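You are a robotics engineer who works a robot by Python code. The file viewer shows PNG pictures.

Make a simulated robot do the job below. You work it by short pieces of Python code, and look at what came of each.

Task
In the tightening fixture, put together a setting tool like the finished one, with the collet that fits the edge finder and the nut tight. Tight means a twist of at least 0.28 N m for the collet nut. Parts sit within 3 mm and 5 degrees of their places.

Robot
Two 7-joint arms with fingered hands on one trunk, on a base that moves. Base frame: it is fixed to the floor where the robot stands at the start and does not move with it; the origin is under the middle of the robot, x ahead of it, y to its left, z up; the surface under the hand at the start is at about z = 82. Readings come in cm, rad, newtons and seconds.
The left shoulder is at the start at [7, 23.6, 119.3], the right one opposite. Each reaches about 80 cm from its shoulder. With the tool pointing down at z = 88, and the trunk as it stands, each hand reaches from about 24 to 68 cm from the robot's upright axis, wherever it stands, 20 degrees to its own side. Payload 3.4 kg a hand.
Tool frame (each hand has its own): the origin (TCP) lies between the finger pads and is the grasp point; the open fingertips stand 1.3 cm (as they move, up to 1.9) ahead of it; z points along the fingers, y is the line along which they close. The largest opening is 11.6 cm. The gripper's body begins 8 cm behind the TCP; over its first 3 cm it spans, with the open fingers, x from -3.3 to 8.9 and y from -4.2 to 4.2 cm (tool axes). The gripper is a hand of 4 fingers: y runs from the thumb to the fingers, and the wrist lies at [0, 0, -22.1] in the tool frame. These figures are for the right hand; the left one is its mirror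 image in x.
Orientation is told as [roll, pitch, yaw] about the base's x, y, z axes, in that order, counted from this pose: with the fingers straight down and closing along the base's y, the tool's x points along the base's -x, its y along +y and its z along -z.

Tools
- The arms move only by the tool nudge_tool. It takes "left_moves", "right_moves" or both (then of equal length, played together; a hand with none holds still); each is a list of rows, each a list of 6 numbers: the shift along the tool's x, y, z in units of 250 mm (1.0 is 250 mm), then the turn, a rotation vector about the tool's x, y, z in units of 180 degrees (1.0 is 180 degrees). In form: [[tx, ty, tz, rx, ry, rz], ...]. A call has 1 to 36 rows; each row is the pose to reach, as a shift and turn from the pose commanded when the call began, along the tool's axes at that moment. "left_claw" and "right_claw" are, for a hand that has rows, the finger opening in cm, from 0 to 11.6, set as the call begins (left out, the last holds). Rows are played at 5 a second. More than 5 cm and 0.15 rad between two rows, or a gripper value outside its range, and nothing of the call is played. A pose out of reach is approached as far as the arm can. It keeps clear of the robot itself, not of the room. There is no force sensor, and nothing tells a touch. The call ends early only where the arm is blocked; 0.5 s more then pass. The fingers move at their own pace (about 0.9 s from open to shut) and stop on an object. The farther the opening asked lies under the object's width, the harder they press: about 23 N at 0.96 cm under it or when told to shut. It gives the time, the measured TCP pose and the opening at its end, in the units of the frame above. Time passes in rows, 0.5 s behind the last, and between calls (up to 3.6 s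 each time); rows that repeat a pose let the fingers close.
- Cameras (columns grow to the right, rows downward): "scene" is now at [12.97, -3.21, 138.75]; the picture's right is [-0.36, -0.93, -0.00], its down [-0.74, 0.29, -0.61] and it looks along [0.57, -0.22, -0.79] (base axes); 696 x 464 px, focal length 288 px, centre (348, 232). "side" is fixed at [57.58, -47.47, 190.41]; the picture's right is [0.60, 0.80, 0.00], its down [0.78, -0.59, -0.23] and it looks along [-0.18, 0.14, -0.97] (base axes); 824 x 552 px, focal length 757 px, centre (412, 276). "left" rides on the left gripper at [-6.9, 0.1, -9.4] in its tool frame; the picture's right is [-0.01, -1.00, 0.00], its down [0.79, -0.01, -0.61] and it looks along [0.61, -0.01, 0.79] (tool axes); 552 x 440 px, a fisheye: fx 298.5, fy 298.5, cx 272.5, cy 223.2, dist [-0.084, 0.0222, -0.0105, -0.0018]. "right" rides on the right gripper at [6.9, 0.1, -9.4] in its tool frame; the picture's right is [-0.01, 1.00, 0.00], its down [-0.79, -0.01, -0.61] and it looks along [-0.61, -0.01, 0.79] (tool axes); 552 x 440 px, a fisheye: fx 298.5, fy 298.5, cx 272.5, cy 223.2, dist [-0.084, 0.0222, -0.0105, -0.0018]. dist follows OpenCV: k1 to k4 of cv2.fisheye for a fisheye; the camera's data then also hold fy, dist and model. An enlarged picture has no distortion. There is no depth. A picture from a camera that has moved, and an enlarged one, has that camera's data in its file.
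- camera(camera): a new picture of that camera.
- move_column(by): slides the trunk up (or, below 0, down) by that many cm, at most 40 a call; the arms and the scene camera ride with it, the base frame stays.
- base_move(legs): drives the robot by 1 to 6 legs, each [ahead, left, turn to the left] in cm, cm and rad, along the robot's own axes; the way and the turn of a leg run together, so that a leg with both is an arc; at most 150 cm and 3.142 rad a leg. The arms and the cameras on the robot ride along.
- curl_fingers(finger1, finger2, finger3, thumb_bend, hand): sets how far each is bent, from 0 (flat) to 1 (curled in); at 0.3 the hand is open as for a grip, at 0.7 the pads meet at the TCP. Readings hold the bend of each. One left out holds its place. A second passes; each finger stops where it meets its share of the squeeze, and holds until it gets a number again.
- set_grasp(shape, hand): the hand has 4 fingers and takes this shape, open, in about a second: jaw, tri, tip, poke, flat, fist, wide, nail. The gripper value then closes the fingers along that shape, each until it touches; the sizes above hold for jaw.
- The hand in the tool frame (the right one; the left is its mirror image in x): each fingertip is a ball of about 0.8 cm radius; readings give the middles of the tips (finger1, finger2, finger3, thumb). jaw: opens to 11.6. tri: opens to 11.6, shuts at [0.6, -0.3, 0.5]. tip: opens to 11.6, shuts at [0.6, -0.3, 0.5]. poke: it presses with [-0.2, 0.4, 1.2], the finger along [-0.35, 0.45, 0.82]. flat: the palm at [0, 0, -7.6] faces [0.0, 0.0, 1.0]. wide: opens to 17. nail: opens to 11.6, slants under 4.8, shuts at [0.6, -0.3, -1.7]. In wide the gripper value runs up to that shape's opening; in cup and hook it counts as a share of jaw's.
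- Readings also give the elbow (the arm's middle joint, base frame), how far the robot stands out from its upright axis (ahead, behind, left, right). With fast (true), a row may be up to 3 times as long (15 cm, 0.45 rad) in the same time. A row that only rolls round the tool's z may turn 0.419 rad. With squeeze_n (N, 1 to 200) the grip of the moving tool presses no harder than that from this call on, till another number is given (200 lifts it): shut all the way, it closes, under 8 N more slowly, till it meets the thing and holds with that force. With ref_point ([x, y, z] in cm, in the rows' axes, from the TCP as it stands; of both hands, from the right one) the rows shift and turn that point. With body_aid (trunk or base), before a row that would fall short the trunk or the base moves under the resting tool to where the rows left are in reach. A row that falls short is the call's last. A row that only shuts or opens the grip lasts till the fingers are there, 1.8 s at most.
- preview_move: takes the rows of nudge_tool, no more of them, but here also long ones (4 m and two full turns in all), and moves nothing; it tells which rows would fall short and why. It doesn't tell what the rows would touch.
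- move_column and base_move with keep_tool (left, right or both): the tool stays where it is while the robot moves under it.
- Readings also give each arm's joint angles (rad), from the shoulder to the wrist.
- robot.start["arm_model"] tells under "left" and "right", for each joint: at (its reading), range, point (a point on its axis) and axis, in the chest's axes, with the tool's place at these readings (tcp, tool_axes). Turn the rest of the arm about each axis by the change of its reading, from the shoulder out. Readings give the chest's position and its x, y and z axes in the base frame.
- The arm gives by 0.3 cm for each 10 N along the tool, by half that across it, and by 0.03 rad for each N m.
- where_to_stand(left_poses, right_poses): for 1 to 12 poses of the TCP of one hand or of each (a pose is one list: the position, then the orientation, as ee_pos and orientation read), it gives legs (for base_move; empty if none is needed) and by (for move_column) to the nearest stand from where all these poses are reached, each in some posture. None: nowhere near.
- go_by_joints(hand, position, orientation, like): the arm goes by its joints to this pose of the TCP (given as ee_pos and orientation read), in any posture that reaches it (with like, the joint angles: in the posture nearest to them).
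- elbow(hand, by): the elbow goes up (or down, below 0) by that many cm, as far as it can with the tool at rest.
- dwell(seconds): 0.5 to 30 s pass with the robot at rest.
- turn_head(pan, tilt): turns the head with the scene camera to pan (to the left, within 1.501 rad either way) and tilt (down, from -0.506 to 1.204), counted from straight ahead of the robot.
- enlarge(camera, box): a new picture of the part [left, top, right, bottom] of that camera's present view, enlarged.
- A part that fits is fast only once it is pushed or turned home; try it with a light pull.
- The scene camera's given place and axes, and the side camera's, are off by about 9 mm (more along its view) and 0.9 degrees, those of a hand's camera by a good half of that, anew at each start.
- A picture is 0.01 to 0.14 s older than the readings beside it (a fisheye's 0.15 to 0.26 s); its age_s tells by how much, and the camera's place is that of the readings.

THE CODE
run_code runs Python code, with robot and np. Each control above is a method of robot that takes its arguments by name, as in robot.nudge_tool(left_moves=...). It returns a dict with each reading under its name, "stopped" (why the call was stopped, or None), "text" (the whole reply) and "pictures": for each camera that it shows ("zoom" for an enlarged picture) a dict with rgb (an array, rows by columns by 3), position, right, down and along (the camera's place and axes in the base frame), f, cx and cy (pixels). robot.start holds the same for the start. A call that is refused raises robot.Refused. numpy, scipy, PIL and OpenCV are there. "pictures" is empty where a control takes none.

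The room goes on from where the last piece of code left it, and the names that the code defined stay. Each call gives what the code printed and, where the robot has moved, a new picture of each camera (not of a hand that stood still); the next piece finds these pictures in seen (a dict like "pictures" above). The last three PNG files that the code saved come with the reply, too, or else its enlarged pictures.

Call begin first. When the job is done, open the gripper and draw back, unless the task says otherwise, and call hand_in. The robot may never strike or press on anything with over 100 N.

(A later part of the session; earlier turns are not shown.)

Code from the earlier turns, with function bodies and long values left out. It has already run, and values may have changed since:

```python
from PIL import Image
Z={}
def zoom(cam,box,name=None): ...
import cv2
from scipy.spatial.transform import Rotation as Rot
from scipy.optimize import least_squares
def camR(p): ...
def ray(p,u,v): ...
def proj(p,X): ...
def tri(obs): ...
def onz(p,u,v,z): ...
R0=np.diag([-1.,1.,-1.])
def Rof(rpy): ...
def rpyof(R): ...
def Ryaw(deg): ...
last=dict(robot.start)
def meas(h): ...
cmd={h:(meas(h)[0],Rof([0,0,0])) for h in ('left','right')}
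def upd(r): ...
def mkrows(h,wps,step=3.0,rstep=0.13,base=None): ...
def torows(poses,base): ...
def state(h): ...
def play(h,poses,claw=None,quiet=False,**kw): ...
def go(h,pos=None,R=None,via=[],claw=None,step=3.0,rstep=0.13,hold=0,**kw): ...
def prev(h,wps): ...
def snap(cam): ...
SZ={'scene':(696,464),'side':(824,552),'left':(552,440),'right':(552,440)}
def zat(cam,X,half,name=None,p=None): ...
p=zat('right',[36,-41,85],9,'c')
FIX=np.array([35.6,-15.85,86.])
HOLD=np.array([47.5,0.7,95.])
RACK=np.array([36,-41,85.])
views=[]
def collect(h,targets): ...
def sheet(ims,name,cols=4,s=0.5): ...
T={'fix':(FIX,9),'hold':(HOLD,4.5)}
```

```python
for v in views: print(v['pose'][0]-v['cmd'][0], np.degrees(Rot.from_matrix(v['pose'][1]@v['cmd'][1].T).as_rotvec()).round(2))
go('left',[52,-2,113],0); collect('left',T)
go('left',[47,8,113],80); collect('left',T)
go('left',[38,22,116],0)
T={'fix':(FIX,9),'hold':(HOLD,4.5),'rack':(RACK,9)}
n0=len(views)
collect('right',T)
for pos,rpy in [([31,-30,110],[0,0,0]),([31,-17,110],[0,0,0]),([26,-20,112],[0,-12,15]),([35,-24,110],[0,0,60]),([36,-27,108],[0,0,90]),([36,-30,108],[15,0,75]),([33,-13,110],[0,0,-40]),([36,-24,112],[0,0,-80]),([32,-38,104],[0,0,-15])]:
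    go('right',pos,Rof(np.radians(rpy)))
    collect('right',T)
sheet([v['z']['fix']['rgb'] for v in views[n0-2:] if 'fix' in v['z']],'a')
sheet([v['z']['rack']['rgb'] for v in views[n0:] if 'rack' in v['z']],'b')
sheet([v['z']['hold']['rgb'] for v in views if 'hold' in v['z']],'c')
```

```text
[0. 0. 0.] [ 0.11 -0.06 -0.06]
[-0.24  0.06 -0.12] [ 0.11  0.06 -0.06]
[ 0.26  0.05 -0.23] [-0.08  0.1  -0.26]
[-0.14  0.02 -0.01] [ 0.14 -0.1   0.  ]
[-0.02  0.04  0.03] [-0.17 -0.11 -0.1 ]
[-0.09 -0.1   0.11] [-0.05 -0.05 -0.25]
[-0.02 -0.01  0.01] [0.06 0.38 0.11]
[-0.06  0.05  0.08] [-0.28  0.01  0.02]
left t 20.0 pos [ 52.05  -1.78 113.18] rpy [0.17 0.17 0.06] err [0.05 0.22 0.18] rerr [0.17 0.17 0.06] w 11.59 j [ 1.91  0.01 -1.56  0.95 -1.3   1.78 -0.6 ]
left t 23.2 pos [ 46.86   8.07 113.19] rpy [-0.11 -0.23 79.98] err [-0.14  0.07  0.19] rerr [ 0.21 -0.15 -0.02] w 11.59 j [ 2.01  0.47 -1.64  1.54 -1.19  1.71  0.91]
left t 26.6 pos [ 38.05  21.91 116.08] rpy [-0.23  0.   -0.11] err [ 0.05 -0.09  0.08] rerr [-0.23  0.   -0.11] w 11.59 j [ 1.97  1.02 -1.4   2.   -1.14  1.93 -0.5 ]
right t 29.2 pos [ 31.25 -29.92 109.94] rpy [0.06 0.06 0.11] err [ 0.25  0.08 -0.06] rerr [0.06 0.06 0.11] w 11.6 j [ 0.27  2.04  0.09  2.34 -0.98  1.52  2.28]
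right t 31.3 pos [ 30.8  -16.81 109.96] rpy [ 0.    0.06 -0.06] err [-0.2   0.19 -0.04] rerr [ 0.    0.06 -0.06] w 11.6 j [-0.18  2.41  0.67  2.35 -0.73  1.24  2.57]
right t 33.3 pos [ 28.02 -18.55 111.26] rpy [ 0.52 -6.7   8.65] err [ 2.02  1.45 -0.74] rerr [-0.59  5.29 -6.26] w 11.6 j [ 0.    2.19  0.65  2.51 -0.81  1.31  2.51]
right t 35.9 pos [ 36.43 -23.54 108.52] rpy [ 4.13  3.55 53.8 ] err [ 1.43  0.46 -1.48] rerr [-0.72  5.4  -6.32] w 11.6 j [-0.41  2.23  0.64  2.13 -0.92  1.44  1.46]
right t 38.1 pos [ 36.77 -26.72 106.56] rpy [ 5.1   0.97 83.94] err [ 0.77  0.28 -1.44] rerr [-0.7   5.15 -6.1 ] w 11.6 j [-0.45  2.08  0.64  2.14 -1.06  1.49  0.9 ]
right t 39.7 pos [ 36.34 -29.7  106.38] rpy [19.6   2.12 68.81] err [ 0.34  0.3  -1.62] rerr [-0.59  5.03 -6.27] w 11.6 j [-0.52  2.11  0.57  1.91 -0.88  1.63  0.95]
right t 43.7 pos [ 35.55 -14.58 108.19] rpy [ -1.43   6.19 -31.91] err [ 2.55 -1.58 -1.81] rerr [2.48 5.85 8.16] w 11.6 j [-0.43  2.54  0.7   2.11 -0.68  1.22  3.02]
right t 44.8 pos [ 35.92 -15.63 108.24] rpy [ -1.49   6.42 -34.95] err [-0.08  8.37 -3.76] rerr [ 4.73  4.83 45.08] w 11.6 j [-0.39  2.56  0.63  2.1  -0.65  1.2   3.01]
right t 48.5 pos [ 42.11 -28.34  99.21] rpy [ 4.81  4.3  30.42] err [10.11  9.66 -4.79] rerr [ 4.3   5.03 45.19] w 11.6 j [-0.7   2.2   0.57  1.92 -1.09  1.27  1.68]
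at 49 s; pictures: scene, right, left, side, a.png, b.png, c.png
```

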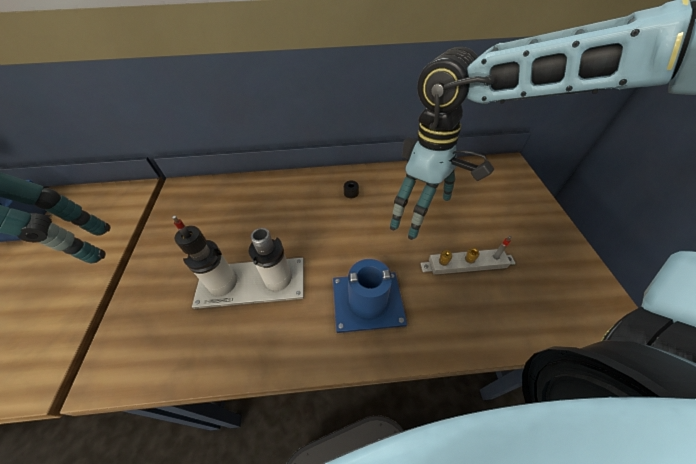

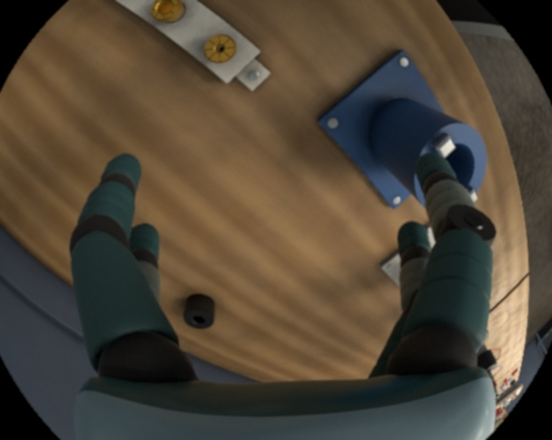

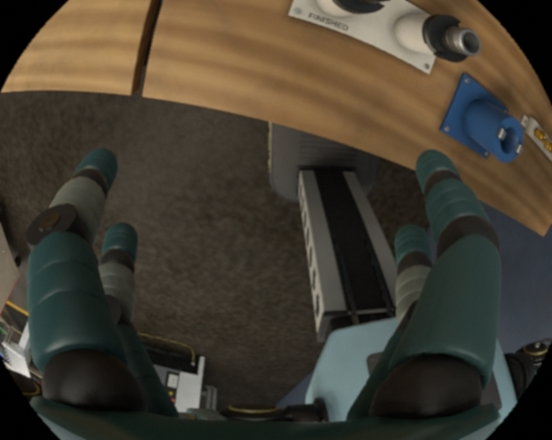

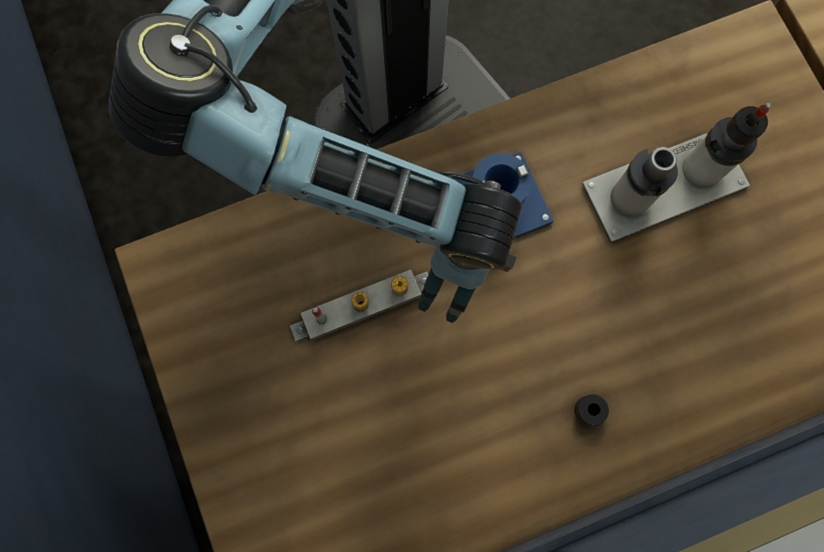

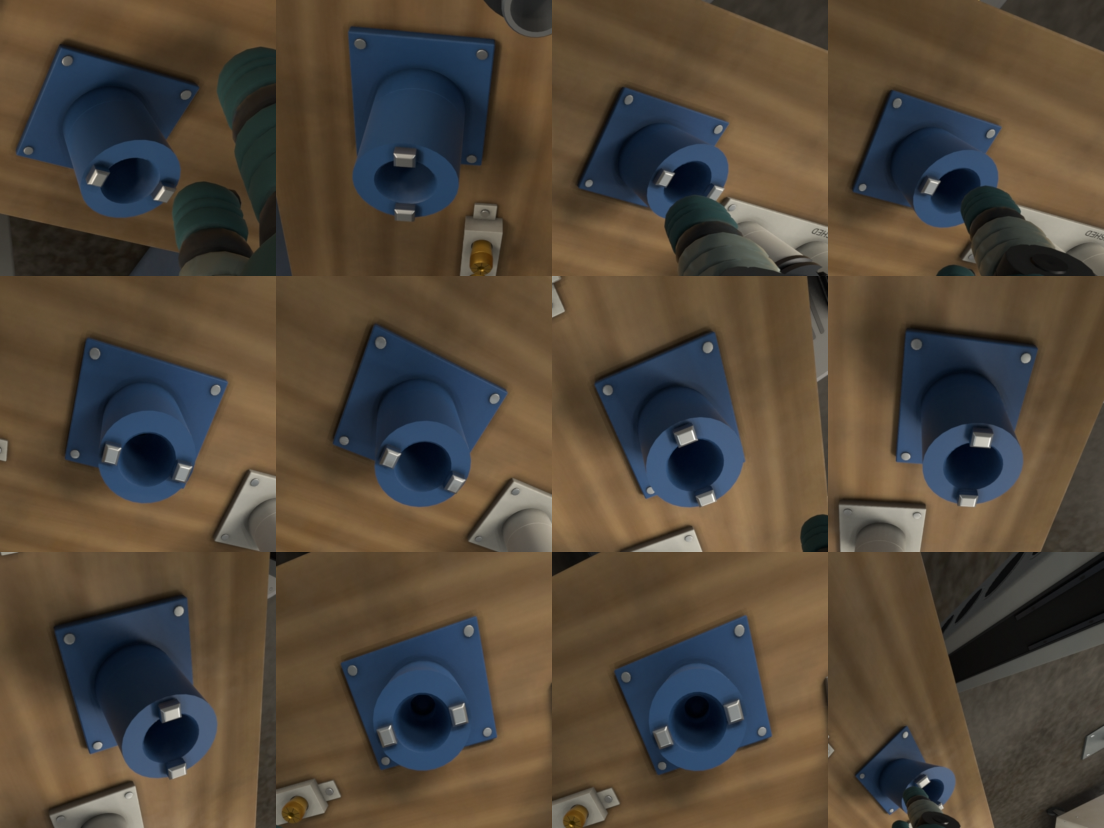

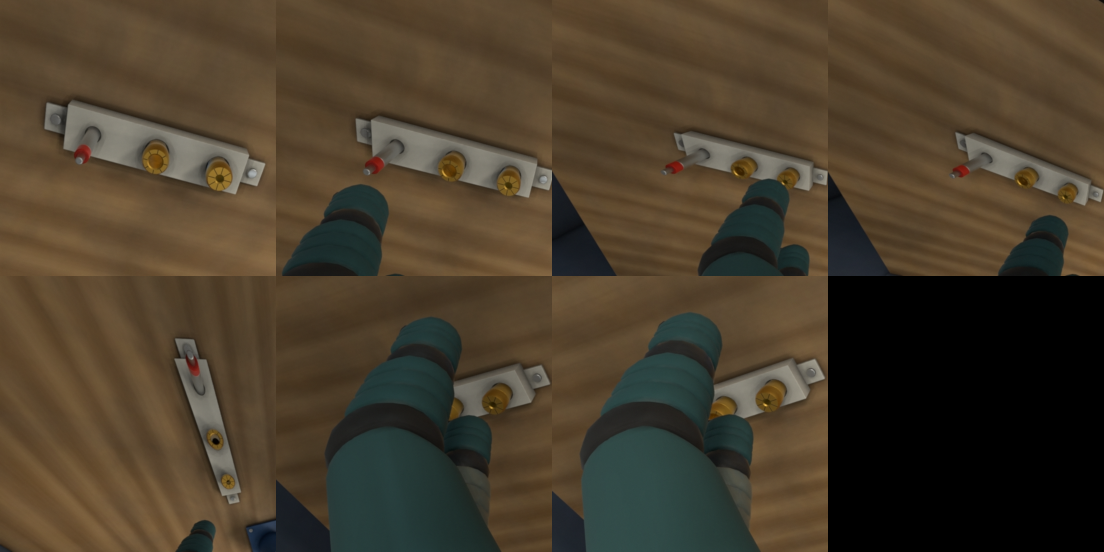

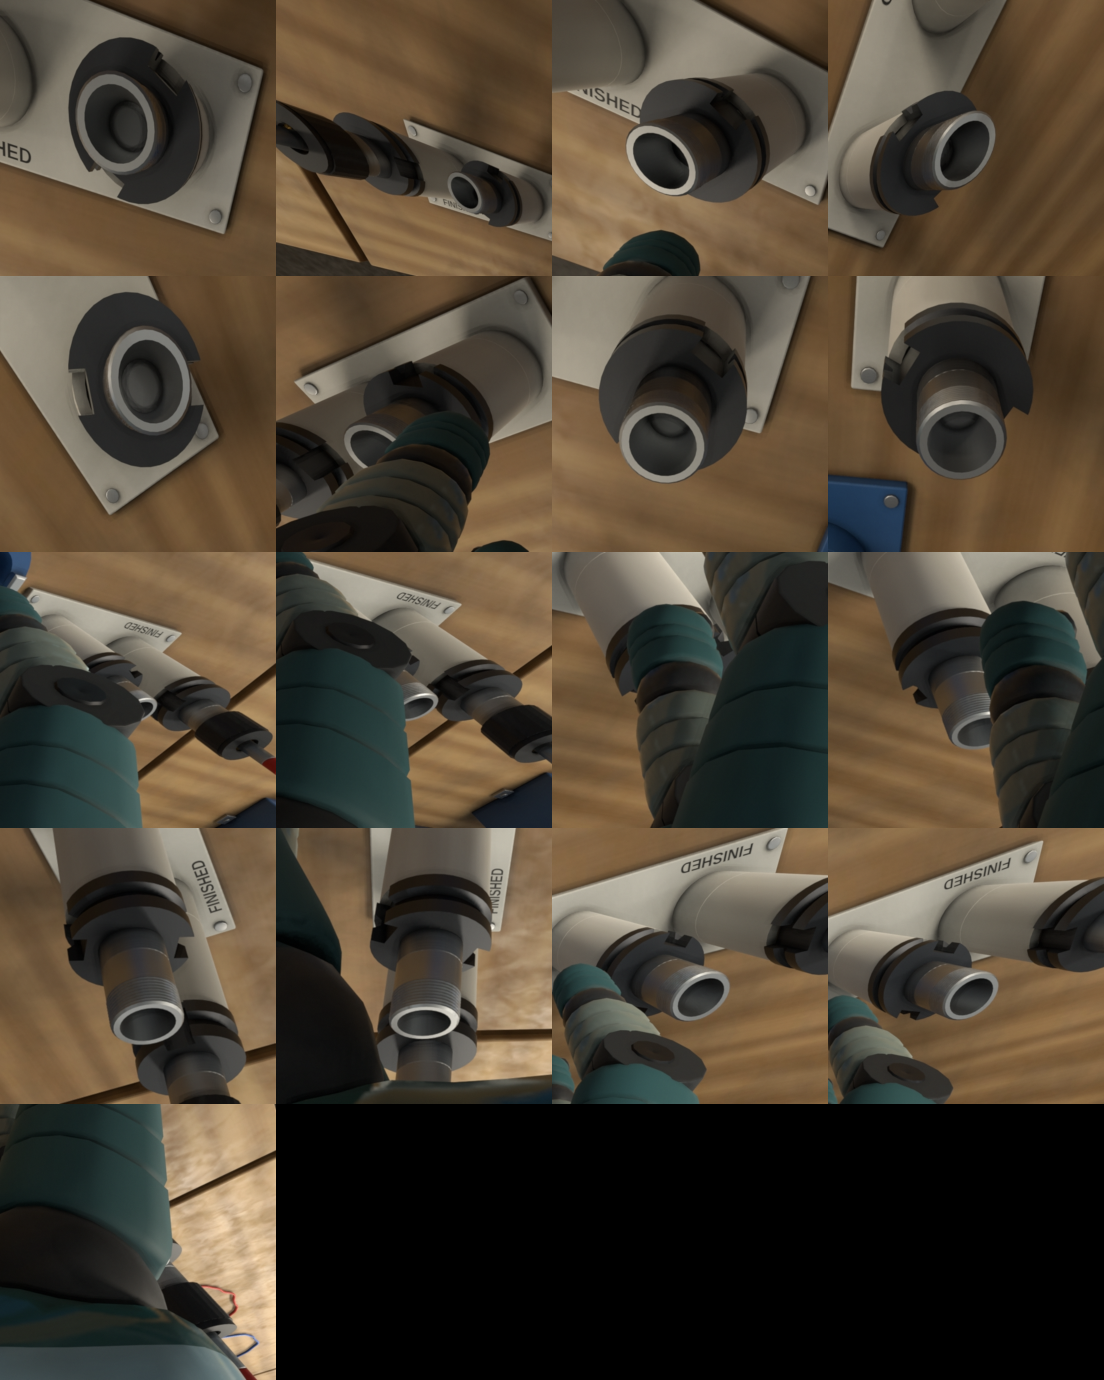

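```python
cmd['right']=meas('right')
class Short(Exception): pass
def play(h,poses,claw=None,quiet=False,check=True,tol=0.9,**kw):
    i=0
    while i<len(poses):
        ch=poses[i:i+36]
        for j,(p,R) in enumerate(ch):
            if np.linalg.norm(Rot.from_matrix(cmd[h][1].T@R).as_rotvec())>2.95: ch=ch[:j];break
        a={h+'_moves':torows(ch,cmd[h])}
        if check:
            t=robot.preview_move(**a)['text']
            if 'every row is in reach' not in t: raise Short(t)
        if claw is not None and i==0: a[h+'_claw']=float(claw)
        r=upd(robot.nudge_tool(**a,**kw)); i+=len(ch); cmd[h]=ch[-1]
        p,R=meas(h); e=np.linalg.norm(p-cmd[h][0]); er=np.degrees(np.linalg.norm(Rot.from_matrix(R@cmd[h][1].T).as_rotvec()))
        if r['stopped'] or e>tol or er>2.5 or 'short' in r['text']:
            state(h); cmd[h]=meas(h); raise Short(str(r['stopped'])+'\n'+r['text'])
    if not quiet: state(h)
    return r
LM0={'nl':[32.35,-8.68,82.3],'nr':[29.14,-20.39,82.3],'fl':[42.03,-11.4,82.3],'fr':[38.82,-23.11,82.3],'kL':[36.47,-12.95,92.3],'kR':[34.9,-18.74,92.3]}
from scipy import ndimage as ndi
def blobs(p):
    im=p['rgb'].astype(float); s=(im[...,2]-im[...,0])/(im.sum(2)+20)
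    blue=s>0.10
    lab,n=ndi.label(~blue); out=[]
    for k in range(1,n+1):
        m=lab==k; a=m.sum()
        if 60<a<8000:
            ys,xs=np.nonzero(m)
            if xs.min()==0 or ys.min()==0 or xs.max()==im.shape[1]-1 or ys.max()==im.shape[0]-1: continue
            out.append((xs.mean()+0.5,ys.mean()+0.5,a))
    return out,blue
def detect(p,LM,tol=1.6):
    bs,blue=blobs(p); o={}
    for n,X in LM.items():
        uv=proj(p,np.array(X))[0]; d=np.linalg.norm(np.array(X)-p['position']); sc=p['f']/d
        c=[(np.hypot(b[0]-uv[0],b[1]-uv[1]),b) for b in bs]
        if c and min(c)[0]<tol*sc*1.3: o[n]=min(c)[1][:2]+(min(c)[1][2]/sc**2,)
    return o
ims=[]
for v in views:
    if 'fix' in v['z']:
        v['det']=detect(v['z']['fix'],LM0); print(v['hand'],{k:round(x[2],2) for k,x in v['det'].items()})
        im=v['z']['fix']['rgb'].copy()
        for k,x in v['det'].items(): cv2.drawMarker(im,(int(x[0]),int(x[1])),(255,0,0),cv2.MARKER_CROSS,14,1)
        ims.append(im)
sheet(ims,'a',cols=5,s=0.5)
print(detect(Z['sd_fix'],LM0),detect(Z['sc_fix'],LM0))
```

```text
left {'nl': np.float64(0.97), 'fl': np.float64(1.38), 'fr': np.float64(1.52), 'kL': np.float64(2.9)}
left {'nl': np.float64(1.03), 'nr': np.float64(0.33), 'fl': np.float64(1.47), 'fr': np.float64(1.33), 'kL': np.float64(2.54), 'kR': np.float64(2.63)}
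left {'nl': np.float64(0.84), 'fl': np.float64(1.02), 'fr': np.float64(0.97), 'kL': np.float64(2.02)}
left {'nl': np.float64(1.1), 'fl': np.float64(1.22), 'fr': np.float64(0.95), 'kL': np.float64(2.57)}
left {'nl': np.float64(1.18), 'nr': np.float64(0.89), 'fl': np.float64(1.11), 'kL': np.float64(2.57)}
left {'nl': np.float64(0.98), 'fl': np.float64(1.0), 'fr': np.float64(0.81), 'kL': np.float64(2.43)}
left {'nl': np.float64(5.12), 'nr': np.float64(1.06), 'fl': np.float64(1.28), 'fr': np.float64(1.46), 'kL': np.float64(2.7), 'kR': np.float64(2.57)}
left {'nl': np.float64(1.54), 'fr': np.float64(2.6), 'kL': np.float64(4.05)}
left {'nl': np.float64(0.77), 'fl': np.float64(0.92), 'fr': np.float64(1.1), 'kL': np.float64(2.33)}
left {'nl': np.float64(0.8), 'fl': np.float64(0.73), 'fr': np.float64(0.73), 'kL': np.float64(2.52)}
right {'nl': np.float64(1.53), 'nr': np.float64(1.41), 'fr': np.float64(1.07), 'kR': np.float64(3.18)}
right {'nl': np.float64(1.5), 'nr': np.float64(1.37), 'fr': np.float64(1.01), 'kR': np.float64(2.69)}
right {'nl': np.float64(1.1), 'nr': np.float64(1.23), 'fr': np.float64(0.96), 'kR': np.float64(2.13)}
right {'nl': np.float64(1.05), 'nr': np.float64(1.26), 'fr': np.float64(0.95), 'kR': np.float64(2.04)}
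right {'nr': np.float64(1.18), 'fl': np.float64(0.6), 'fr': np.float64(1.0), 'kR': np.float64(2.21)}
right {'nr': np.float64(0.93), 'fl': np.float64(0.74), 'fr': np.float64(0.93), 'kR': np.float64(2.04)}
right {'nl': np.float64(4.59), 'nr': np.float64(0.86), 'fl': np.float64(0.72), 'fr': np.float64(0.85), 'kR': np.float64(2.1)}
right {'nl': np.float64(1.35), 'nr': np.float64(1.21), 'fl': np.float64(0.96), 'fr': np.float64(0.92), 'kL': np.float64(2.36), 'kR': np.float64(2.44)}
right {'nl': np.float64(1.46), 'nr': np.float64(1.24), 'fl': np.float64(1.02), 'fr': np.float64(0.93), 'kL': np.float64(2.57), 'kR': np.float64(2.53)}
right {'nr': np.float64(2.21), 'fr': np.float64(1.13)}
{'nl': (np.float64(475.975884244373), np.float64(80.84726688102894), np.float64(0.35490966378264854)), 'nr': (np.float64(134.39228529839883), np.float64(216.9919941775837), np.float64(0.7500346957596183)), 'fl': (np.float64(598.5771428571428), np.float64(356.0728571428571), np.float64(0.7642671997254913)), 'fr': (np.float64(255.24380165289256), np.float64(492.3815426997245), np.float64(0.7568576755217349)), 'kL': (np.float64(492.38188608776846), np.float64(142.2829131652661), np.float64(1.9908299899171706)), 'kR': (np.float64(307.71272642823965), np.float64(214.49628425452858), np.float64(1.948203049637195))} {'nl': (np.float64(203.39978213507626), np.float64(396.3845315904139), np.float64(0.8363074552476707)), 'nr': (np.float64(498.79525862068965), np.float64(367.5689655172414), np.float64(0.8809833393542239)), 'fl': (np.float64(186.7274052478134), np.float64(176.30466472303206), np.float64(0.7129961496615358)), 'fr': (np.float64(455.776), np.float64(152.012), np.float64(0.5390365049588897)), 'kL': (np.float64(262.9550264550264), np.float64(157.86331569664904), np.float64(1.6132679379785555)), 'kR':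 (np.float64(424.1811819595645), np.float64(142.81726283048212), np.float64(1.8784229601670015))}
at 49 s; pictures: a.png
```

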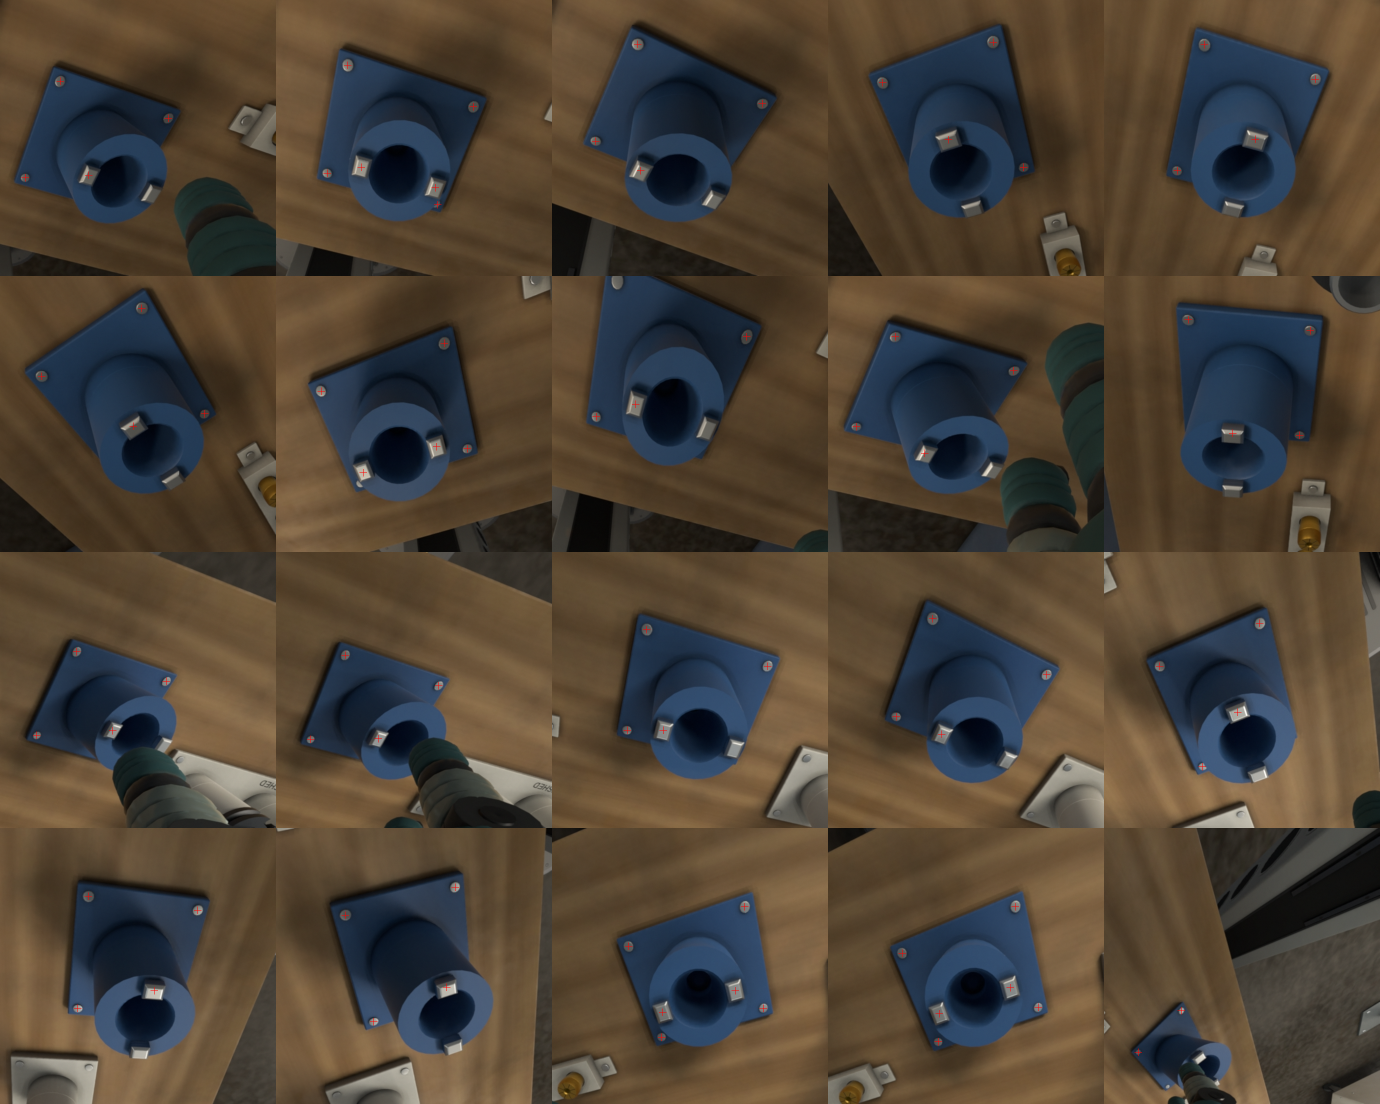

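```python
for v in views:
    p=v['full']; P,R=v['pose']; print(v['hand'],R.T@(p['position']-P), (R.T@p['along']))
def corr(p,x):
    q=dict(p); C=camR(p); q['position']=p['position']+C@x[:3]; C2=C@Rot.from_rotvec(x[3:6]).as_matrix()
    q['right'],q['down'],q['along']=C2.T; return q
def toolnoise(p,P,x):
    q=dict(p); D=Rot.from_rotvec(x[3:6]).as_matrix(); q['position']=P+x[:3]+D@(p['position']-P)
    q['right'],q['down'],q['along']=(D@camR(p)).T; return q
def gooddet(p,det):
    o={}
    for n,(u,v,a) in det.items():
        c=1/np.sqrt(1+((u-p['cx'])**2+(v-p['cy'])**2)/p['f']**2); an=a*c**3
        if (n[0]=='k' and 1.3<an<2.2) or (n[0]!='k' and 0.6<an<0.85): o[n]=(u,v)
    return o
obs=[]
for i,v in enumerate(views):
    if 'det' in v:
        g=gooddet(v['z']['fix'],v['det']); print(i,list(g))
        if len(g)>=3: obs.append((v['hand'],v['z']['fix'],v['pose'][0],g,i))
names=list(LM0)
def unpack(x):
    return {'left':x[:6],'right':x[6:12]}, dict(zip(names,x[12:30].reshape(6,3))), x[30:].reshape(-1,6)
def res(x,sp=0.08,sr=0.002):
    he,L,N=unpack(x); r=[]
    for (h,p,P,g,i),n in zip(obs,N):
        q=corr(toolnoise(p,P,n),he[h])
        for k,uv in g.items():
            r+=list((proj(q,L[k])[0]-uv)/(0.5 if k[0]!='k' else 1.5))
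    for h in he: r+=list(he[h][:3]/0.4)+list(he[h][3:]/0.007)
    r+=list((N[:,:3]/sp).ravel())+list((N[:,3:]/sr).ravel())
    return np.array(r)
x0=np.r_[np.zeros(12),np.array([LM0[k] for k in names]).ravel(),np.zeros(6*len(obs))]
s=least_squares(res,x0,loss='soft_l1')
he,L,N=unpack(s.x); print(he,L); 
for o,n in zip(obs,N):
    v=views[o[4]]; print(o[0],o[4],n[:3],np.degrees(n[3:]).round(2),'read-cmd',v['pose'][0]-v['cmd'][0])
print(np.std(s.fun))
```

```text
left [-7.12   0.046 -9.623] [ 0.608 -0.006  0.794]
left [-7.12   0.146 -9.437] [ 0.608 -0.005  0.794]
left [-6.997 -0.037 -9.624] [ 0.606 -0.004  0.796]
left [-7.151 -0.165 -9.529] [ 0.608 -0.005  0.794]
left [-6.782 -0.027 -9.43 ] [ 0.608 -0.006  0.794]
left [-7.018 -0.042 -9.361] [ 0.606 -0.003  0.795]
left [-7.001  0.078 -9.542] [ 0.604 -0.004  0.797]
left [-6.991 -0.088 -9.526] [ 0.606 -0.004  0.795]
left [-6.992  0.111 -9.321] [ 0.604 -0.006  0.797]
left [-6.936  0.022 -9.372] [ 0.606 -0.005  0.795]
right [ 7.05   0.1   -9.543] [-0.606 -0.005  0.796]
right [ 7.17  -0.006 -9.573] [-0.606 -0.007  0.795]
right [ 6.95  -0.007 -9.563] [-0.604 -0.004  0.797]
right [ 7.019  0.084 -9.605] [-0.605 -0.005  0.796]
right [ 7.099  0.047 -9.439] [-0.608 -0.009  0.794]
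right [ 6.95   0.185 -9.394] [-0.608 -0.007  0.794]
right [ 6.971  0.321 -9.554] [-0.604 -0.005  0.797]
right [ 6.987 -0.06  -9.534] [-0.606 -0.007  0.796]
right [ 6.921  0.038 -9.631] [-0.608 -0.007  0.794]
right [ 6.893  0.023 -9.532] [-0.608 -0.007  0.794]
0 ['nl', 'fr']
1 ['kL']
2 ['nl', 'kL']
3 ['fr']
4 ['nl', 'nr', 'fl']
5 ['nl', 'fl', 'fr']
6 ['kR']
7 ['kL']
8 ['nl', 'fl', 'fr', 'kL']
9 ['nl', 'fl', 'fr']
10 ['nl', 'nr', 'fr', 'kR']
11 ['nl', 'nr', 'kR']
12 ['nl', 'nr', 'fr', 'kR']
13 ['nl', 'nr', 'fr', 'kR']
14 ['nr', 'fr', 'kR']
15 ['nr', 'fl', 'fr', 'kR']
16 ['nr', 'fl', 'fr', 'kR']
17 ['nl', 'nr', 'fl', 'kL', 'kR']
18 ['nl', 'nr', 'fl', 'kL', 'kR']
19 []
{'left': array([ 0.265,  0.388,  0.627,  0.002,  0.001, -0.   ]), 'right': array([-0.379,  0.311, -0.351, -0.001,  0.007,  0.003])} {'nl': array([32.622, -8.025, 83.401]), 'nr': array([ 29.386, -19.595,  83.408]), 'fl': array([ 42.27 , -10.712,  83.384]), 'fr': array([ 39.033, -22.299,  83.39 ]), 'kL': array([ 36.618, -12.239,  93.207]), 'kR': array([ 34.995, -18.041,  93.247])}
left 4 [-0.13   0.091  0.018] [ 0.07  0.08 -0.04] read-cmd [-0.02  0.04  0.03]
left 5 [-0.039 -0.013 -0.005] [-0.01  0.04  0.02] read-cmd [-0.09 -0.1   0.11]
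left 8 [-0.038 -0.053 -0.001] [-0.03  0.03 -0.02] read-cmd [0.05 0.22 0.18]
left 9 [ 0.058 -0.017 -0.021] [ 0.01 -0.06  0.03] read-cmd [-0.14  0.07  0.19]
right 10 [-0.019 -0.079  0.019] [-0.02  0.03 -0.01] read-cmd [ 0.06  0.09 -0.15]
right 11 [-0.     0.045 -0.001] [ 0.05  0.01 -0.  ] read-cmd [ 0.25  0.08 -0.06]
right 12 [0.025 0.006 0.017] [-0.02 -0.04  0.04] read-cmd [-0.2   0.19 -0.04]
right 13 [ 0.113 -0.025  0.016] [-0.03 -0.08  0.01] read-cmd [ 2.02  1.45 -0.74]
right 14 [-0.05   0.025 -0.019] [0.04 0.03 0.02] read-cmd [ 1.43  0.46 -1.48]
right 15 [ 0.013 -0.026 -0.018] [-0.05  0.01 -0.02] read-cmd [ 0.77  0.28 -1.44]
right 16 [ 0.067 -0.02  -0.001] [-0.05 -0.04 -0.02] read-cmd [ 0.34  0.3  -1.62]
right 17 [0.01  0.03  0.011] [ 0.02 -0.02 -0.  ] read-cmd [ 2.55 -1.58 -1.81]
right 18 [-0.012  0.047 -0.016] [ 0.03 -0.01  0.  ] read-cmd [-0.08  8.37 -3.76]
0.39907667162193505
at 49 s; pictures: none, as the robot has not moved
```

```python
for v in views[:13]:
    p=v['full']; P,R=v['cmd']; print(v['hand'],R.T@(p['position']-P), np.degrees(Rot.from_matrix(R.T@camR(p)).as_euler('zyx')).round(2))
for i,v in enumerate(views):
    if 'fix' in v['z']:
        p=v['z']['fix']; q=corr(p,he[v['hand']]); v['det']=detect(q,L,tol=0.4)
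        print(i,{n:round(float(a*(1/np.sqrt(1+((u-p['cx'])**2+(w-p['cy'])**2)/p['f']**2))**3),2) for n,(u,w,a) in v['det'].items()})
```

```text
left [-7.11  0.02 -9.63] [-90.66  37.36   0.29]
left [-6.89  0.18 -9.31] [-90.53  37.48   0.2 ]
left [-7.281 -0.055 -9.38 ] [-90.32  37.4    0.18]
left [-7.059 -0.038 -9.54 ] [-90.44  37.24   0.34]
left [-6.85  0.   -9.44] [-90.46  37.59   0.43]
left [-6.894 -0.096 -9.457] [-90.33  37.39   0.13]
left [-7.047  0.1   -9.51 ] [-90.74  37.51   0.53]
left [-6.915 -0.    -9.586] [-90.6   37.35   0.53]
left [-7.07  0.31 -9.48] [-90.68  37.33   0.33]
left [-6.943  0.188 -9.59 ] [-90.65  37.1    0.43]
right [ 6.98  0.18 -9.4 ] [ 90.6  -37.21   0.3 ]
right [ 6.91  0.05 -9.52] [ 90.6  -37.24   0.35]
right [ 7.14  0.19 -9.53] [ 90.66 -37.11   0.31]
0 {'nl': 0.78, 'fl': 0.79, 'fr': 0.77, 'kL': 2.06}
1 {'nl': 0.8, 'nr': 0.27, 'fl': 0.84, 'fr': 0.81, 'kL': 1.97, 'kR': 2.08}
2 {'nl': 0.73, 'fl': 0.79, 'fr': 0.78, 'kL': 1.83}
3 {'nl': 0.78, 'fl': 0.78, 'fr': 0.78, 'kL': 2.09}
4 {'nl': 0.78, 'nr': 0.75, 'fl': 0.77, 'kL': 2.07}
5 {'nl': 0.75, 'fl': 0.75, 'fr': 0.72, 'kL': 2.13}
6 {'nr': 0.81, 'fl': 0.84, 'fr': 0.83, 'kL': 2.27, 'kR': 1.99}
7 {'nl': 0.8, 'fr': 0.81, 'kL': 1.97}
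8 {'nl': 0.7, 'fl': 0.72, 'fr': 0.72, 'kL': 1.92}
9 {'nl': 0.67, 'fl': 0.67, 'fr': 0.66, 'kL': 2.16}
10 {'nl': 0.7, 'nr': 0.77, 'fr': 0.81, 'kR': 1.94}
11 {'nl': 0.73, 'nr': 0.8, 'fr': 0.85, 'kR': 1.89}
12 {'nl': 0.76, 'nr': 0.79, 'fr': 0.81, 'kR': 1.87}
13 {'nl': 0.74, 'nr': 0.79, 'fr': 0.78, 'kR': 1.8}
14 {'nr': 0.81, 'fl': 0.59, 'fr': 0.81, 'kR': 1.98}
15 {'nr': 0.79, 'fl': 0.71, 'fr': 0.78, 'kR': 2.01}
16 {'nr': 0.77, 'fl': 0.69, 'fr': 0.74, 'kR': 2.1}
17 {'nl': 0.8, 'nr': 0.8, 'fl': 0.78, 'fr': 0.82, 'kL': 1.89, 'kR': 2.05}
18 {'nl': 0.81, 'nr': 0.81, 'fl': 0.79, 'fr': 0.82, 'kL': 1.96, 'kR': 2.08}
19 {'nr': 0.92, 'fr': 0.87}
at 49 s; pictures: none, as the robot has not moved
```

```python
def gooddet(p,det):
    o={}
    for n,(u,v,a) in det.items():
        c=1/np.sqrt(1+((u-p['cx'])**2+(v-p['cy'])**2)/p['f']**2); an=a*c**3
        if (n[0]=='k' and 1.4<an<2.2) or (n[0]!='k' and 0.62<an<0.88): o[n]=(u,v)
    return o
obs=[]
for i,v in enumerate(views):
    if 'det' in v:
        g=gooddet(v['z']['fix'],v['det'])
        if len(g)>=3: obs.append((v['hand'],v['z']['fix'],v['pose'][0],g,i))
x0=np.r_[he['left'],he['right'],np.array([L[k] for k in names]).ravel(),np.zeros(6*len(obs))]
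s=least_squares(res,x0,loss='soft_l1')
he,L,N=unpack(s.x); print(he);print(L); print(N.std(0))
C=np.linalg.inv(s.jac.T@s.jac); print(np.sqrt(np.diag(C))[:30])
for o,n in zip(obs,N): views[o[4]]['noise']=n
def vcam(v,key):
    p=v['z'][key] if key!='full' else v['full']
    return corr(toolnoise(p,v['pose'][0],v.get('noise',np.zeros(6))),he[v['hand']])
b=np.array([L[k] for k in ['nl','nr','fr','fl']]); print(np.linalg.norm(b-np.roll(b,1,0),axis=1), b.mean(0), (L['kL']+L['kR'])/2, np.degrees(np.arctan2(*(L['kL']-L['kR'])[1::-1])), np.degrees(np.arctan2(*(L['nl']-L['nr'])[1::-1])))
```

```text
{'left': array([0.245, 0.436, 0.728, 0.002, 0.002, 0.   ]), 'right': array([-0.387,  0.367, -0.351, -0.001,  0.007,  0.002])}
{'nl': array([32.688, -8.069, 83.566]), 'nr': array([ 29.464, -19.601,  83.554]), 'fl': array([ 42.301, -10.745,  83.553]), 'fr': array([ 39.081, -22.297,  83.556]), 'kL': array([ 36.672, -12.268,  93.289]), 'kR': array([ 35.057, -18.045,  93.343])}
[0.058 0.048 0.026 0.001 0.001 0.001]
[0.097 0.154 0.173 0.002 0.002 0.002 0.094 0.158 0.178 0.003 0.002 0.002 0.05  0.051 0.233 0.055 0.05  0.23  0.048 0.05  0.232 0.05  0.051 0.233 0.048 0.05
 0.227 0.05  0.05  0.224]
[ 9.978 11.974  9.988 11.992] [ 35.883 -15.178  83.557] [ 35.865 -15.156  93.316] 74.38430247142708 74.38101264085367
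at 49 s; pictures: none, as the robot has not moved
```

```python
def basis(n):
    n=np.array(n,float);n/=np.linalg.norm(n); a=np.array([1,0,0.]) if abs(n[0])<0.9 else np.array([0,1.,0]); a=a-n*(a@n);a/=np.linalg.norm(a); return a,np.cross(n,a),n
def circ(c,r,n=(0,0,1),ang=None):
    a,b,n=basis(n); ang=np.linspace(0,2*np.pi,72,endpoint=False) if ang is None else ang
    return np.array(c)+r*(np.outer(np.cos(ang),a)+np.outer(np.sin(ang),b))
def draw(p,items,name=None,gain=1.0,up=1,pts=None):
    im=np.clip(255*(p['rgb']/255.)**(1/gain),0,255).astype(np.uint8)
    if up!=1: im=cv2.resize(im,None,fx=up,fy=up,interpolation=cv2.INTER_CUBIC)
    im=np.ascontiguousarray(im)
    for it in items:
        it=np.atleast_2d(it); uv=proj(p,it)*up-0.5
        if len(uv)==1: cv2.drawMarker(im,tuple(int(round(x)) for x in uv[0]),(0,255,255),cv2.MARKER_CROSS,10,1)
        elif len(uv)==2: cv2.line(im,*[tuple(int(x*16) for x in q) for q in uv],(0,255,0),1,cv2.LINE_AA,4)
        else:
            for q in uv: cv2.circle(im,tuple(int(x*16) for x in q),12,(0,255,0),-1,cv2.LINE_AA,4)
    if pts is not None:
        for q in pts*up-0.5: cv2.circle(im,tuple(int(x*16) for x in q),12,(255,0,0),-1,cv2.LINE_AA,4)
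    if name: Image.fromarray(im).save(name+'.png')
    return im
def edgepts(p,P,P2,w,minG=1.5,sign=0):
    # P: 3D pts, P2: 3D pts displaced along tangent
    uv=proj(p,P); t=proj(p,P2)-uv; t/=np.linalg.norm(t,axis=1)[:,None]; nr=np.c_[-t[:,1],t[:,0]]
    if '_f' not in p: p['_f']=ndi.gaussian_filter(np.sqrt(p['rgb'].astype(float)*255),(0.9,0.9,0))
    im=p['_f']; s=np.arange(-w-1,w+1.01,0.25); out=[]
    for i in range(len(uv)):
        q=uv[i]+np.outer(s,nr[i])-0.5
        if q.min()<1 or q[:,0].max()>im.shape[1]-2 or q[:,1].max()>im.shape[0]-2: continue
        pr=np.mean([[ndi.map_coordinates(im[...,c],[q[:,1]+k*t[i,1],q[:,0]+k*t[i,0]],order=1) for c in range(3)] for k in(-1,0,1)],0)
        d=(pr[:,8:]-pr[:,:-8])/2; g=np.linalg.norm(d,axis=0)/1.73
        if sign: g=g*(np.sign(d.sum(0))==sign)
        j=g.argmax()
        if g[j]<minG or j==0 or j==len(g)-1: continue
        lo=j;hi=j
        while lo>0 and g[lo-1]>0.7*g[j]: lo-=1
        while hi<len(g)-1 and g[hi+1]>0.7*g[j]: hi+=1
        ww=g[lo:hi+1]-0.7*g[j]; sj=(s[4:-4][lo:hi+1]@ww)/ww.sum()
        out.append((i,uv[i]+sj*nr[i],nr[i]))
    if not out: return np.zeros(0,int),np.zeros((0,2)),np.zeros((0,2))
    return np.array([o[0] for o in out]),np.array([o[1] for o in out]),np.array([o[2] for o in out])
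ANG=np.linspace(0,2*np.pi,72,endpoint=False)
def cedges(p,c,r,w,n=(0,0,1),ang=ANG,**k):
    i,e,nr=edgepts(p,circ(c,r,n,ang),circ(c,r,n,ang+0.01),w,**k); return ang[i],e,nr
# holder views
hv=[v for v in views if 'hold' in v['z']]
H0=np.array([47.75,1.35,98.9])
sheet([draw(vcam(v,'hold'),[circ(H0,1.05),circ(H0,1.35),circ(H0-[0,0,4],2.8)],gain=1.5) for v in [hv[i] for i in(0,2,4,6,7,12)]],'a',cols=3,s=0.9)
F0=np.array([35.88,-15.17,92.9])
sheet([draw(vcam(views[i],'fix'),[circ(F0,2.1),circ(F0,3.7)],gain=1.5) for i in(1,4,9,12,15,17)],'b',cols=3,s=0.9)
```

```text
at 49 s; pictures: a.png, b.png
```

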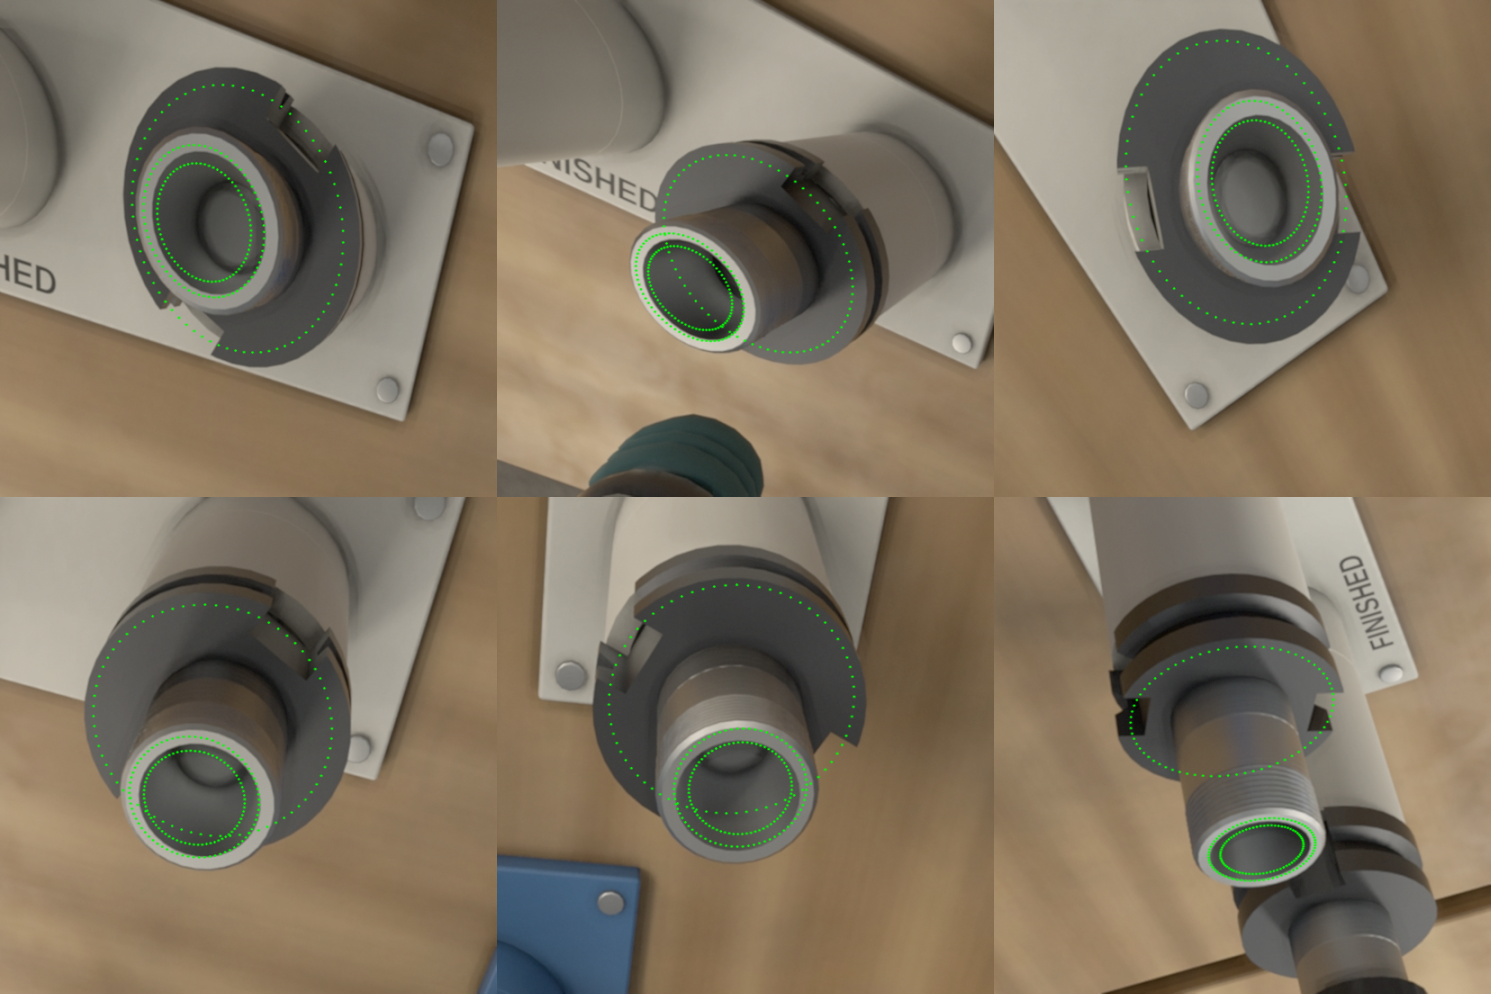

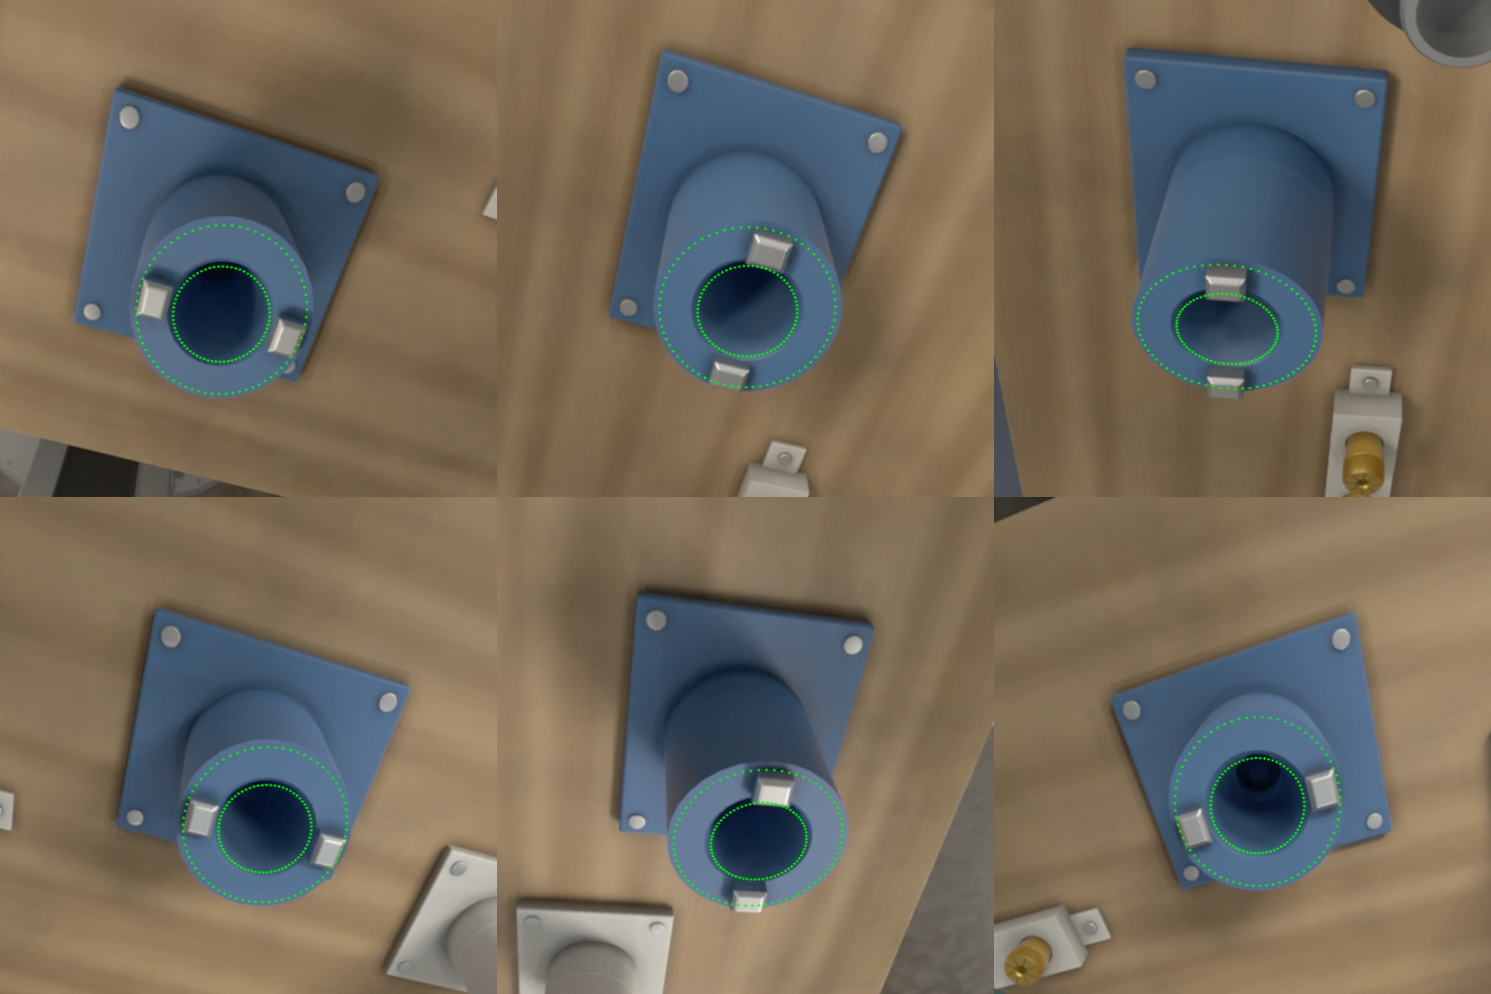

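```python
def fitc(ps,c,r,ws=(10,5,3),fixr=False,fixz=False,n=(0,0,1),ang=ANG,verbose=True,**k):
    x=np.r_[c,r].astype(float); x0=x.copy()
    for w in ws:
        E=[(p,)+cedges(p,x[:3],x[3],w,n,ang,**k) for p in ps]
        def f(y):
            o=[np.sum((proj(p,circ(y[:3],y[3],n,a))-e)*nr,1) for p,a,e,nr in E if len(a)]
            return np.r_[np.concatenate(o),(y[3]-x0[3])*(1e4 if fixr else 0),(y[2]-x0[2])*(1e4 if fixz else 0)]
        s=least_squares(f,x,loss='cauchy',f_scale=max(1.,w/4)); x=s.x
    if verbose: print('fit',x,'med',np.median(abs(s.fun)).round(2),'n',len(s.fun))
    return x
hp=[vcam(hv[i],'hold') for i in(0,2,3,4,6,7,12,13,14,15)]
Hin=fitc(hp,[47.76,1.3,98.85],1.25,ws=(7,5,3))
Hfl=fitc(hp,[47.76,1.3,94.9],3.15,ws=(9,6,3))
fp=[vcam(views[i],'fix') for i in(0,1,2,3,4,5,6,8,9,12,13,14,15,16,17,18)]
Fin=fitc(fp,[35.88,-15.17,92.75],2.25,ws=(6,4,3))
Fout=fitc(fp,[35.88,-15.17,92.75],3.9,ws=(6,4,3))
sheet([draw(p,[circ(Hin[:3],Hin[3]),circ(Hfl[:3],Hfl[3])],gain=1.5) for p in [hp[i] for i in(0,1,3,4,5,6)]],'a',cols=3,s=0.9)
```

```text
fit [47.721  1.219 98.986  1.259] med 0.63 n 699
fit [47.716  1.199 94.995  3.134] med 0.65 n 513
fit [ 35.853 -15.146  92.809   2.32 ] med 0.62 n 1002
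fit [ 35.88  -15.191  92.772   3.99 ] med 0.24 n 1023
at 49 s; pictures: a.png
```

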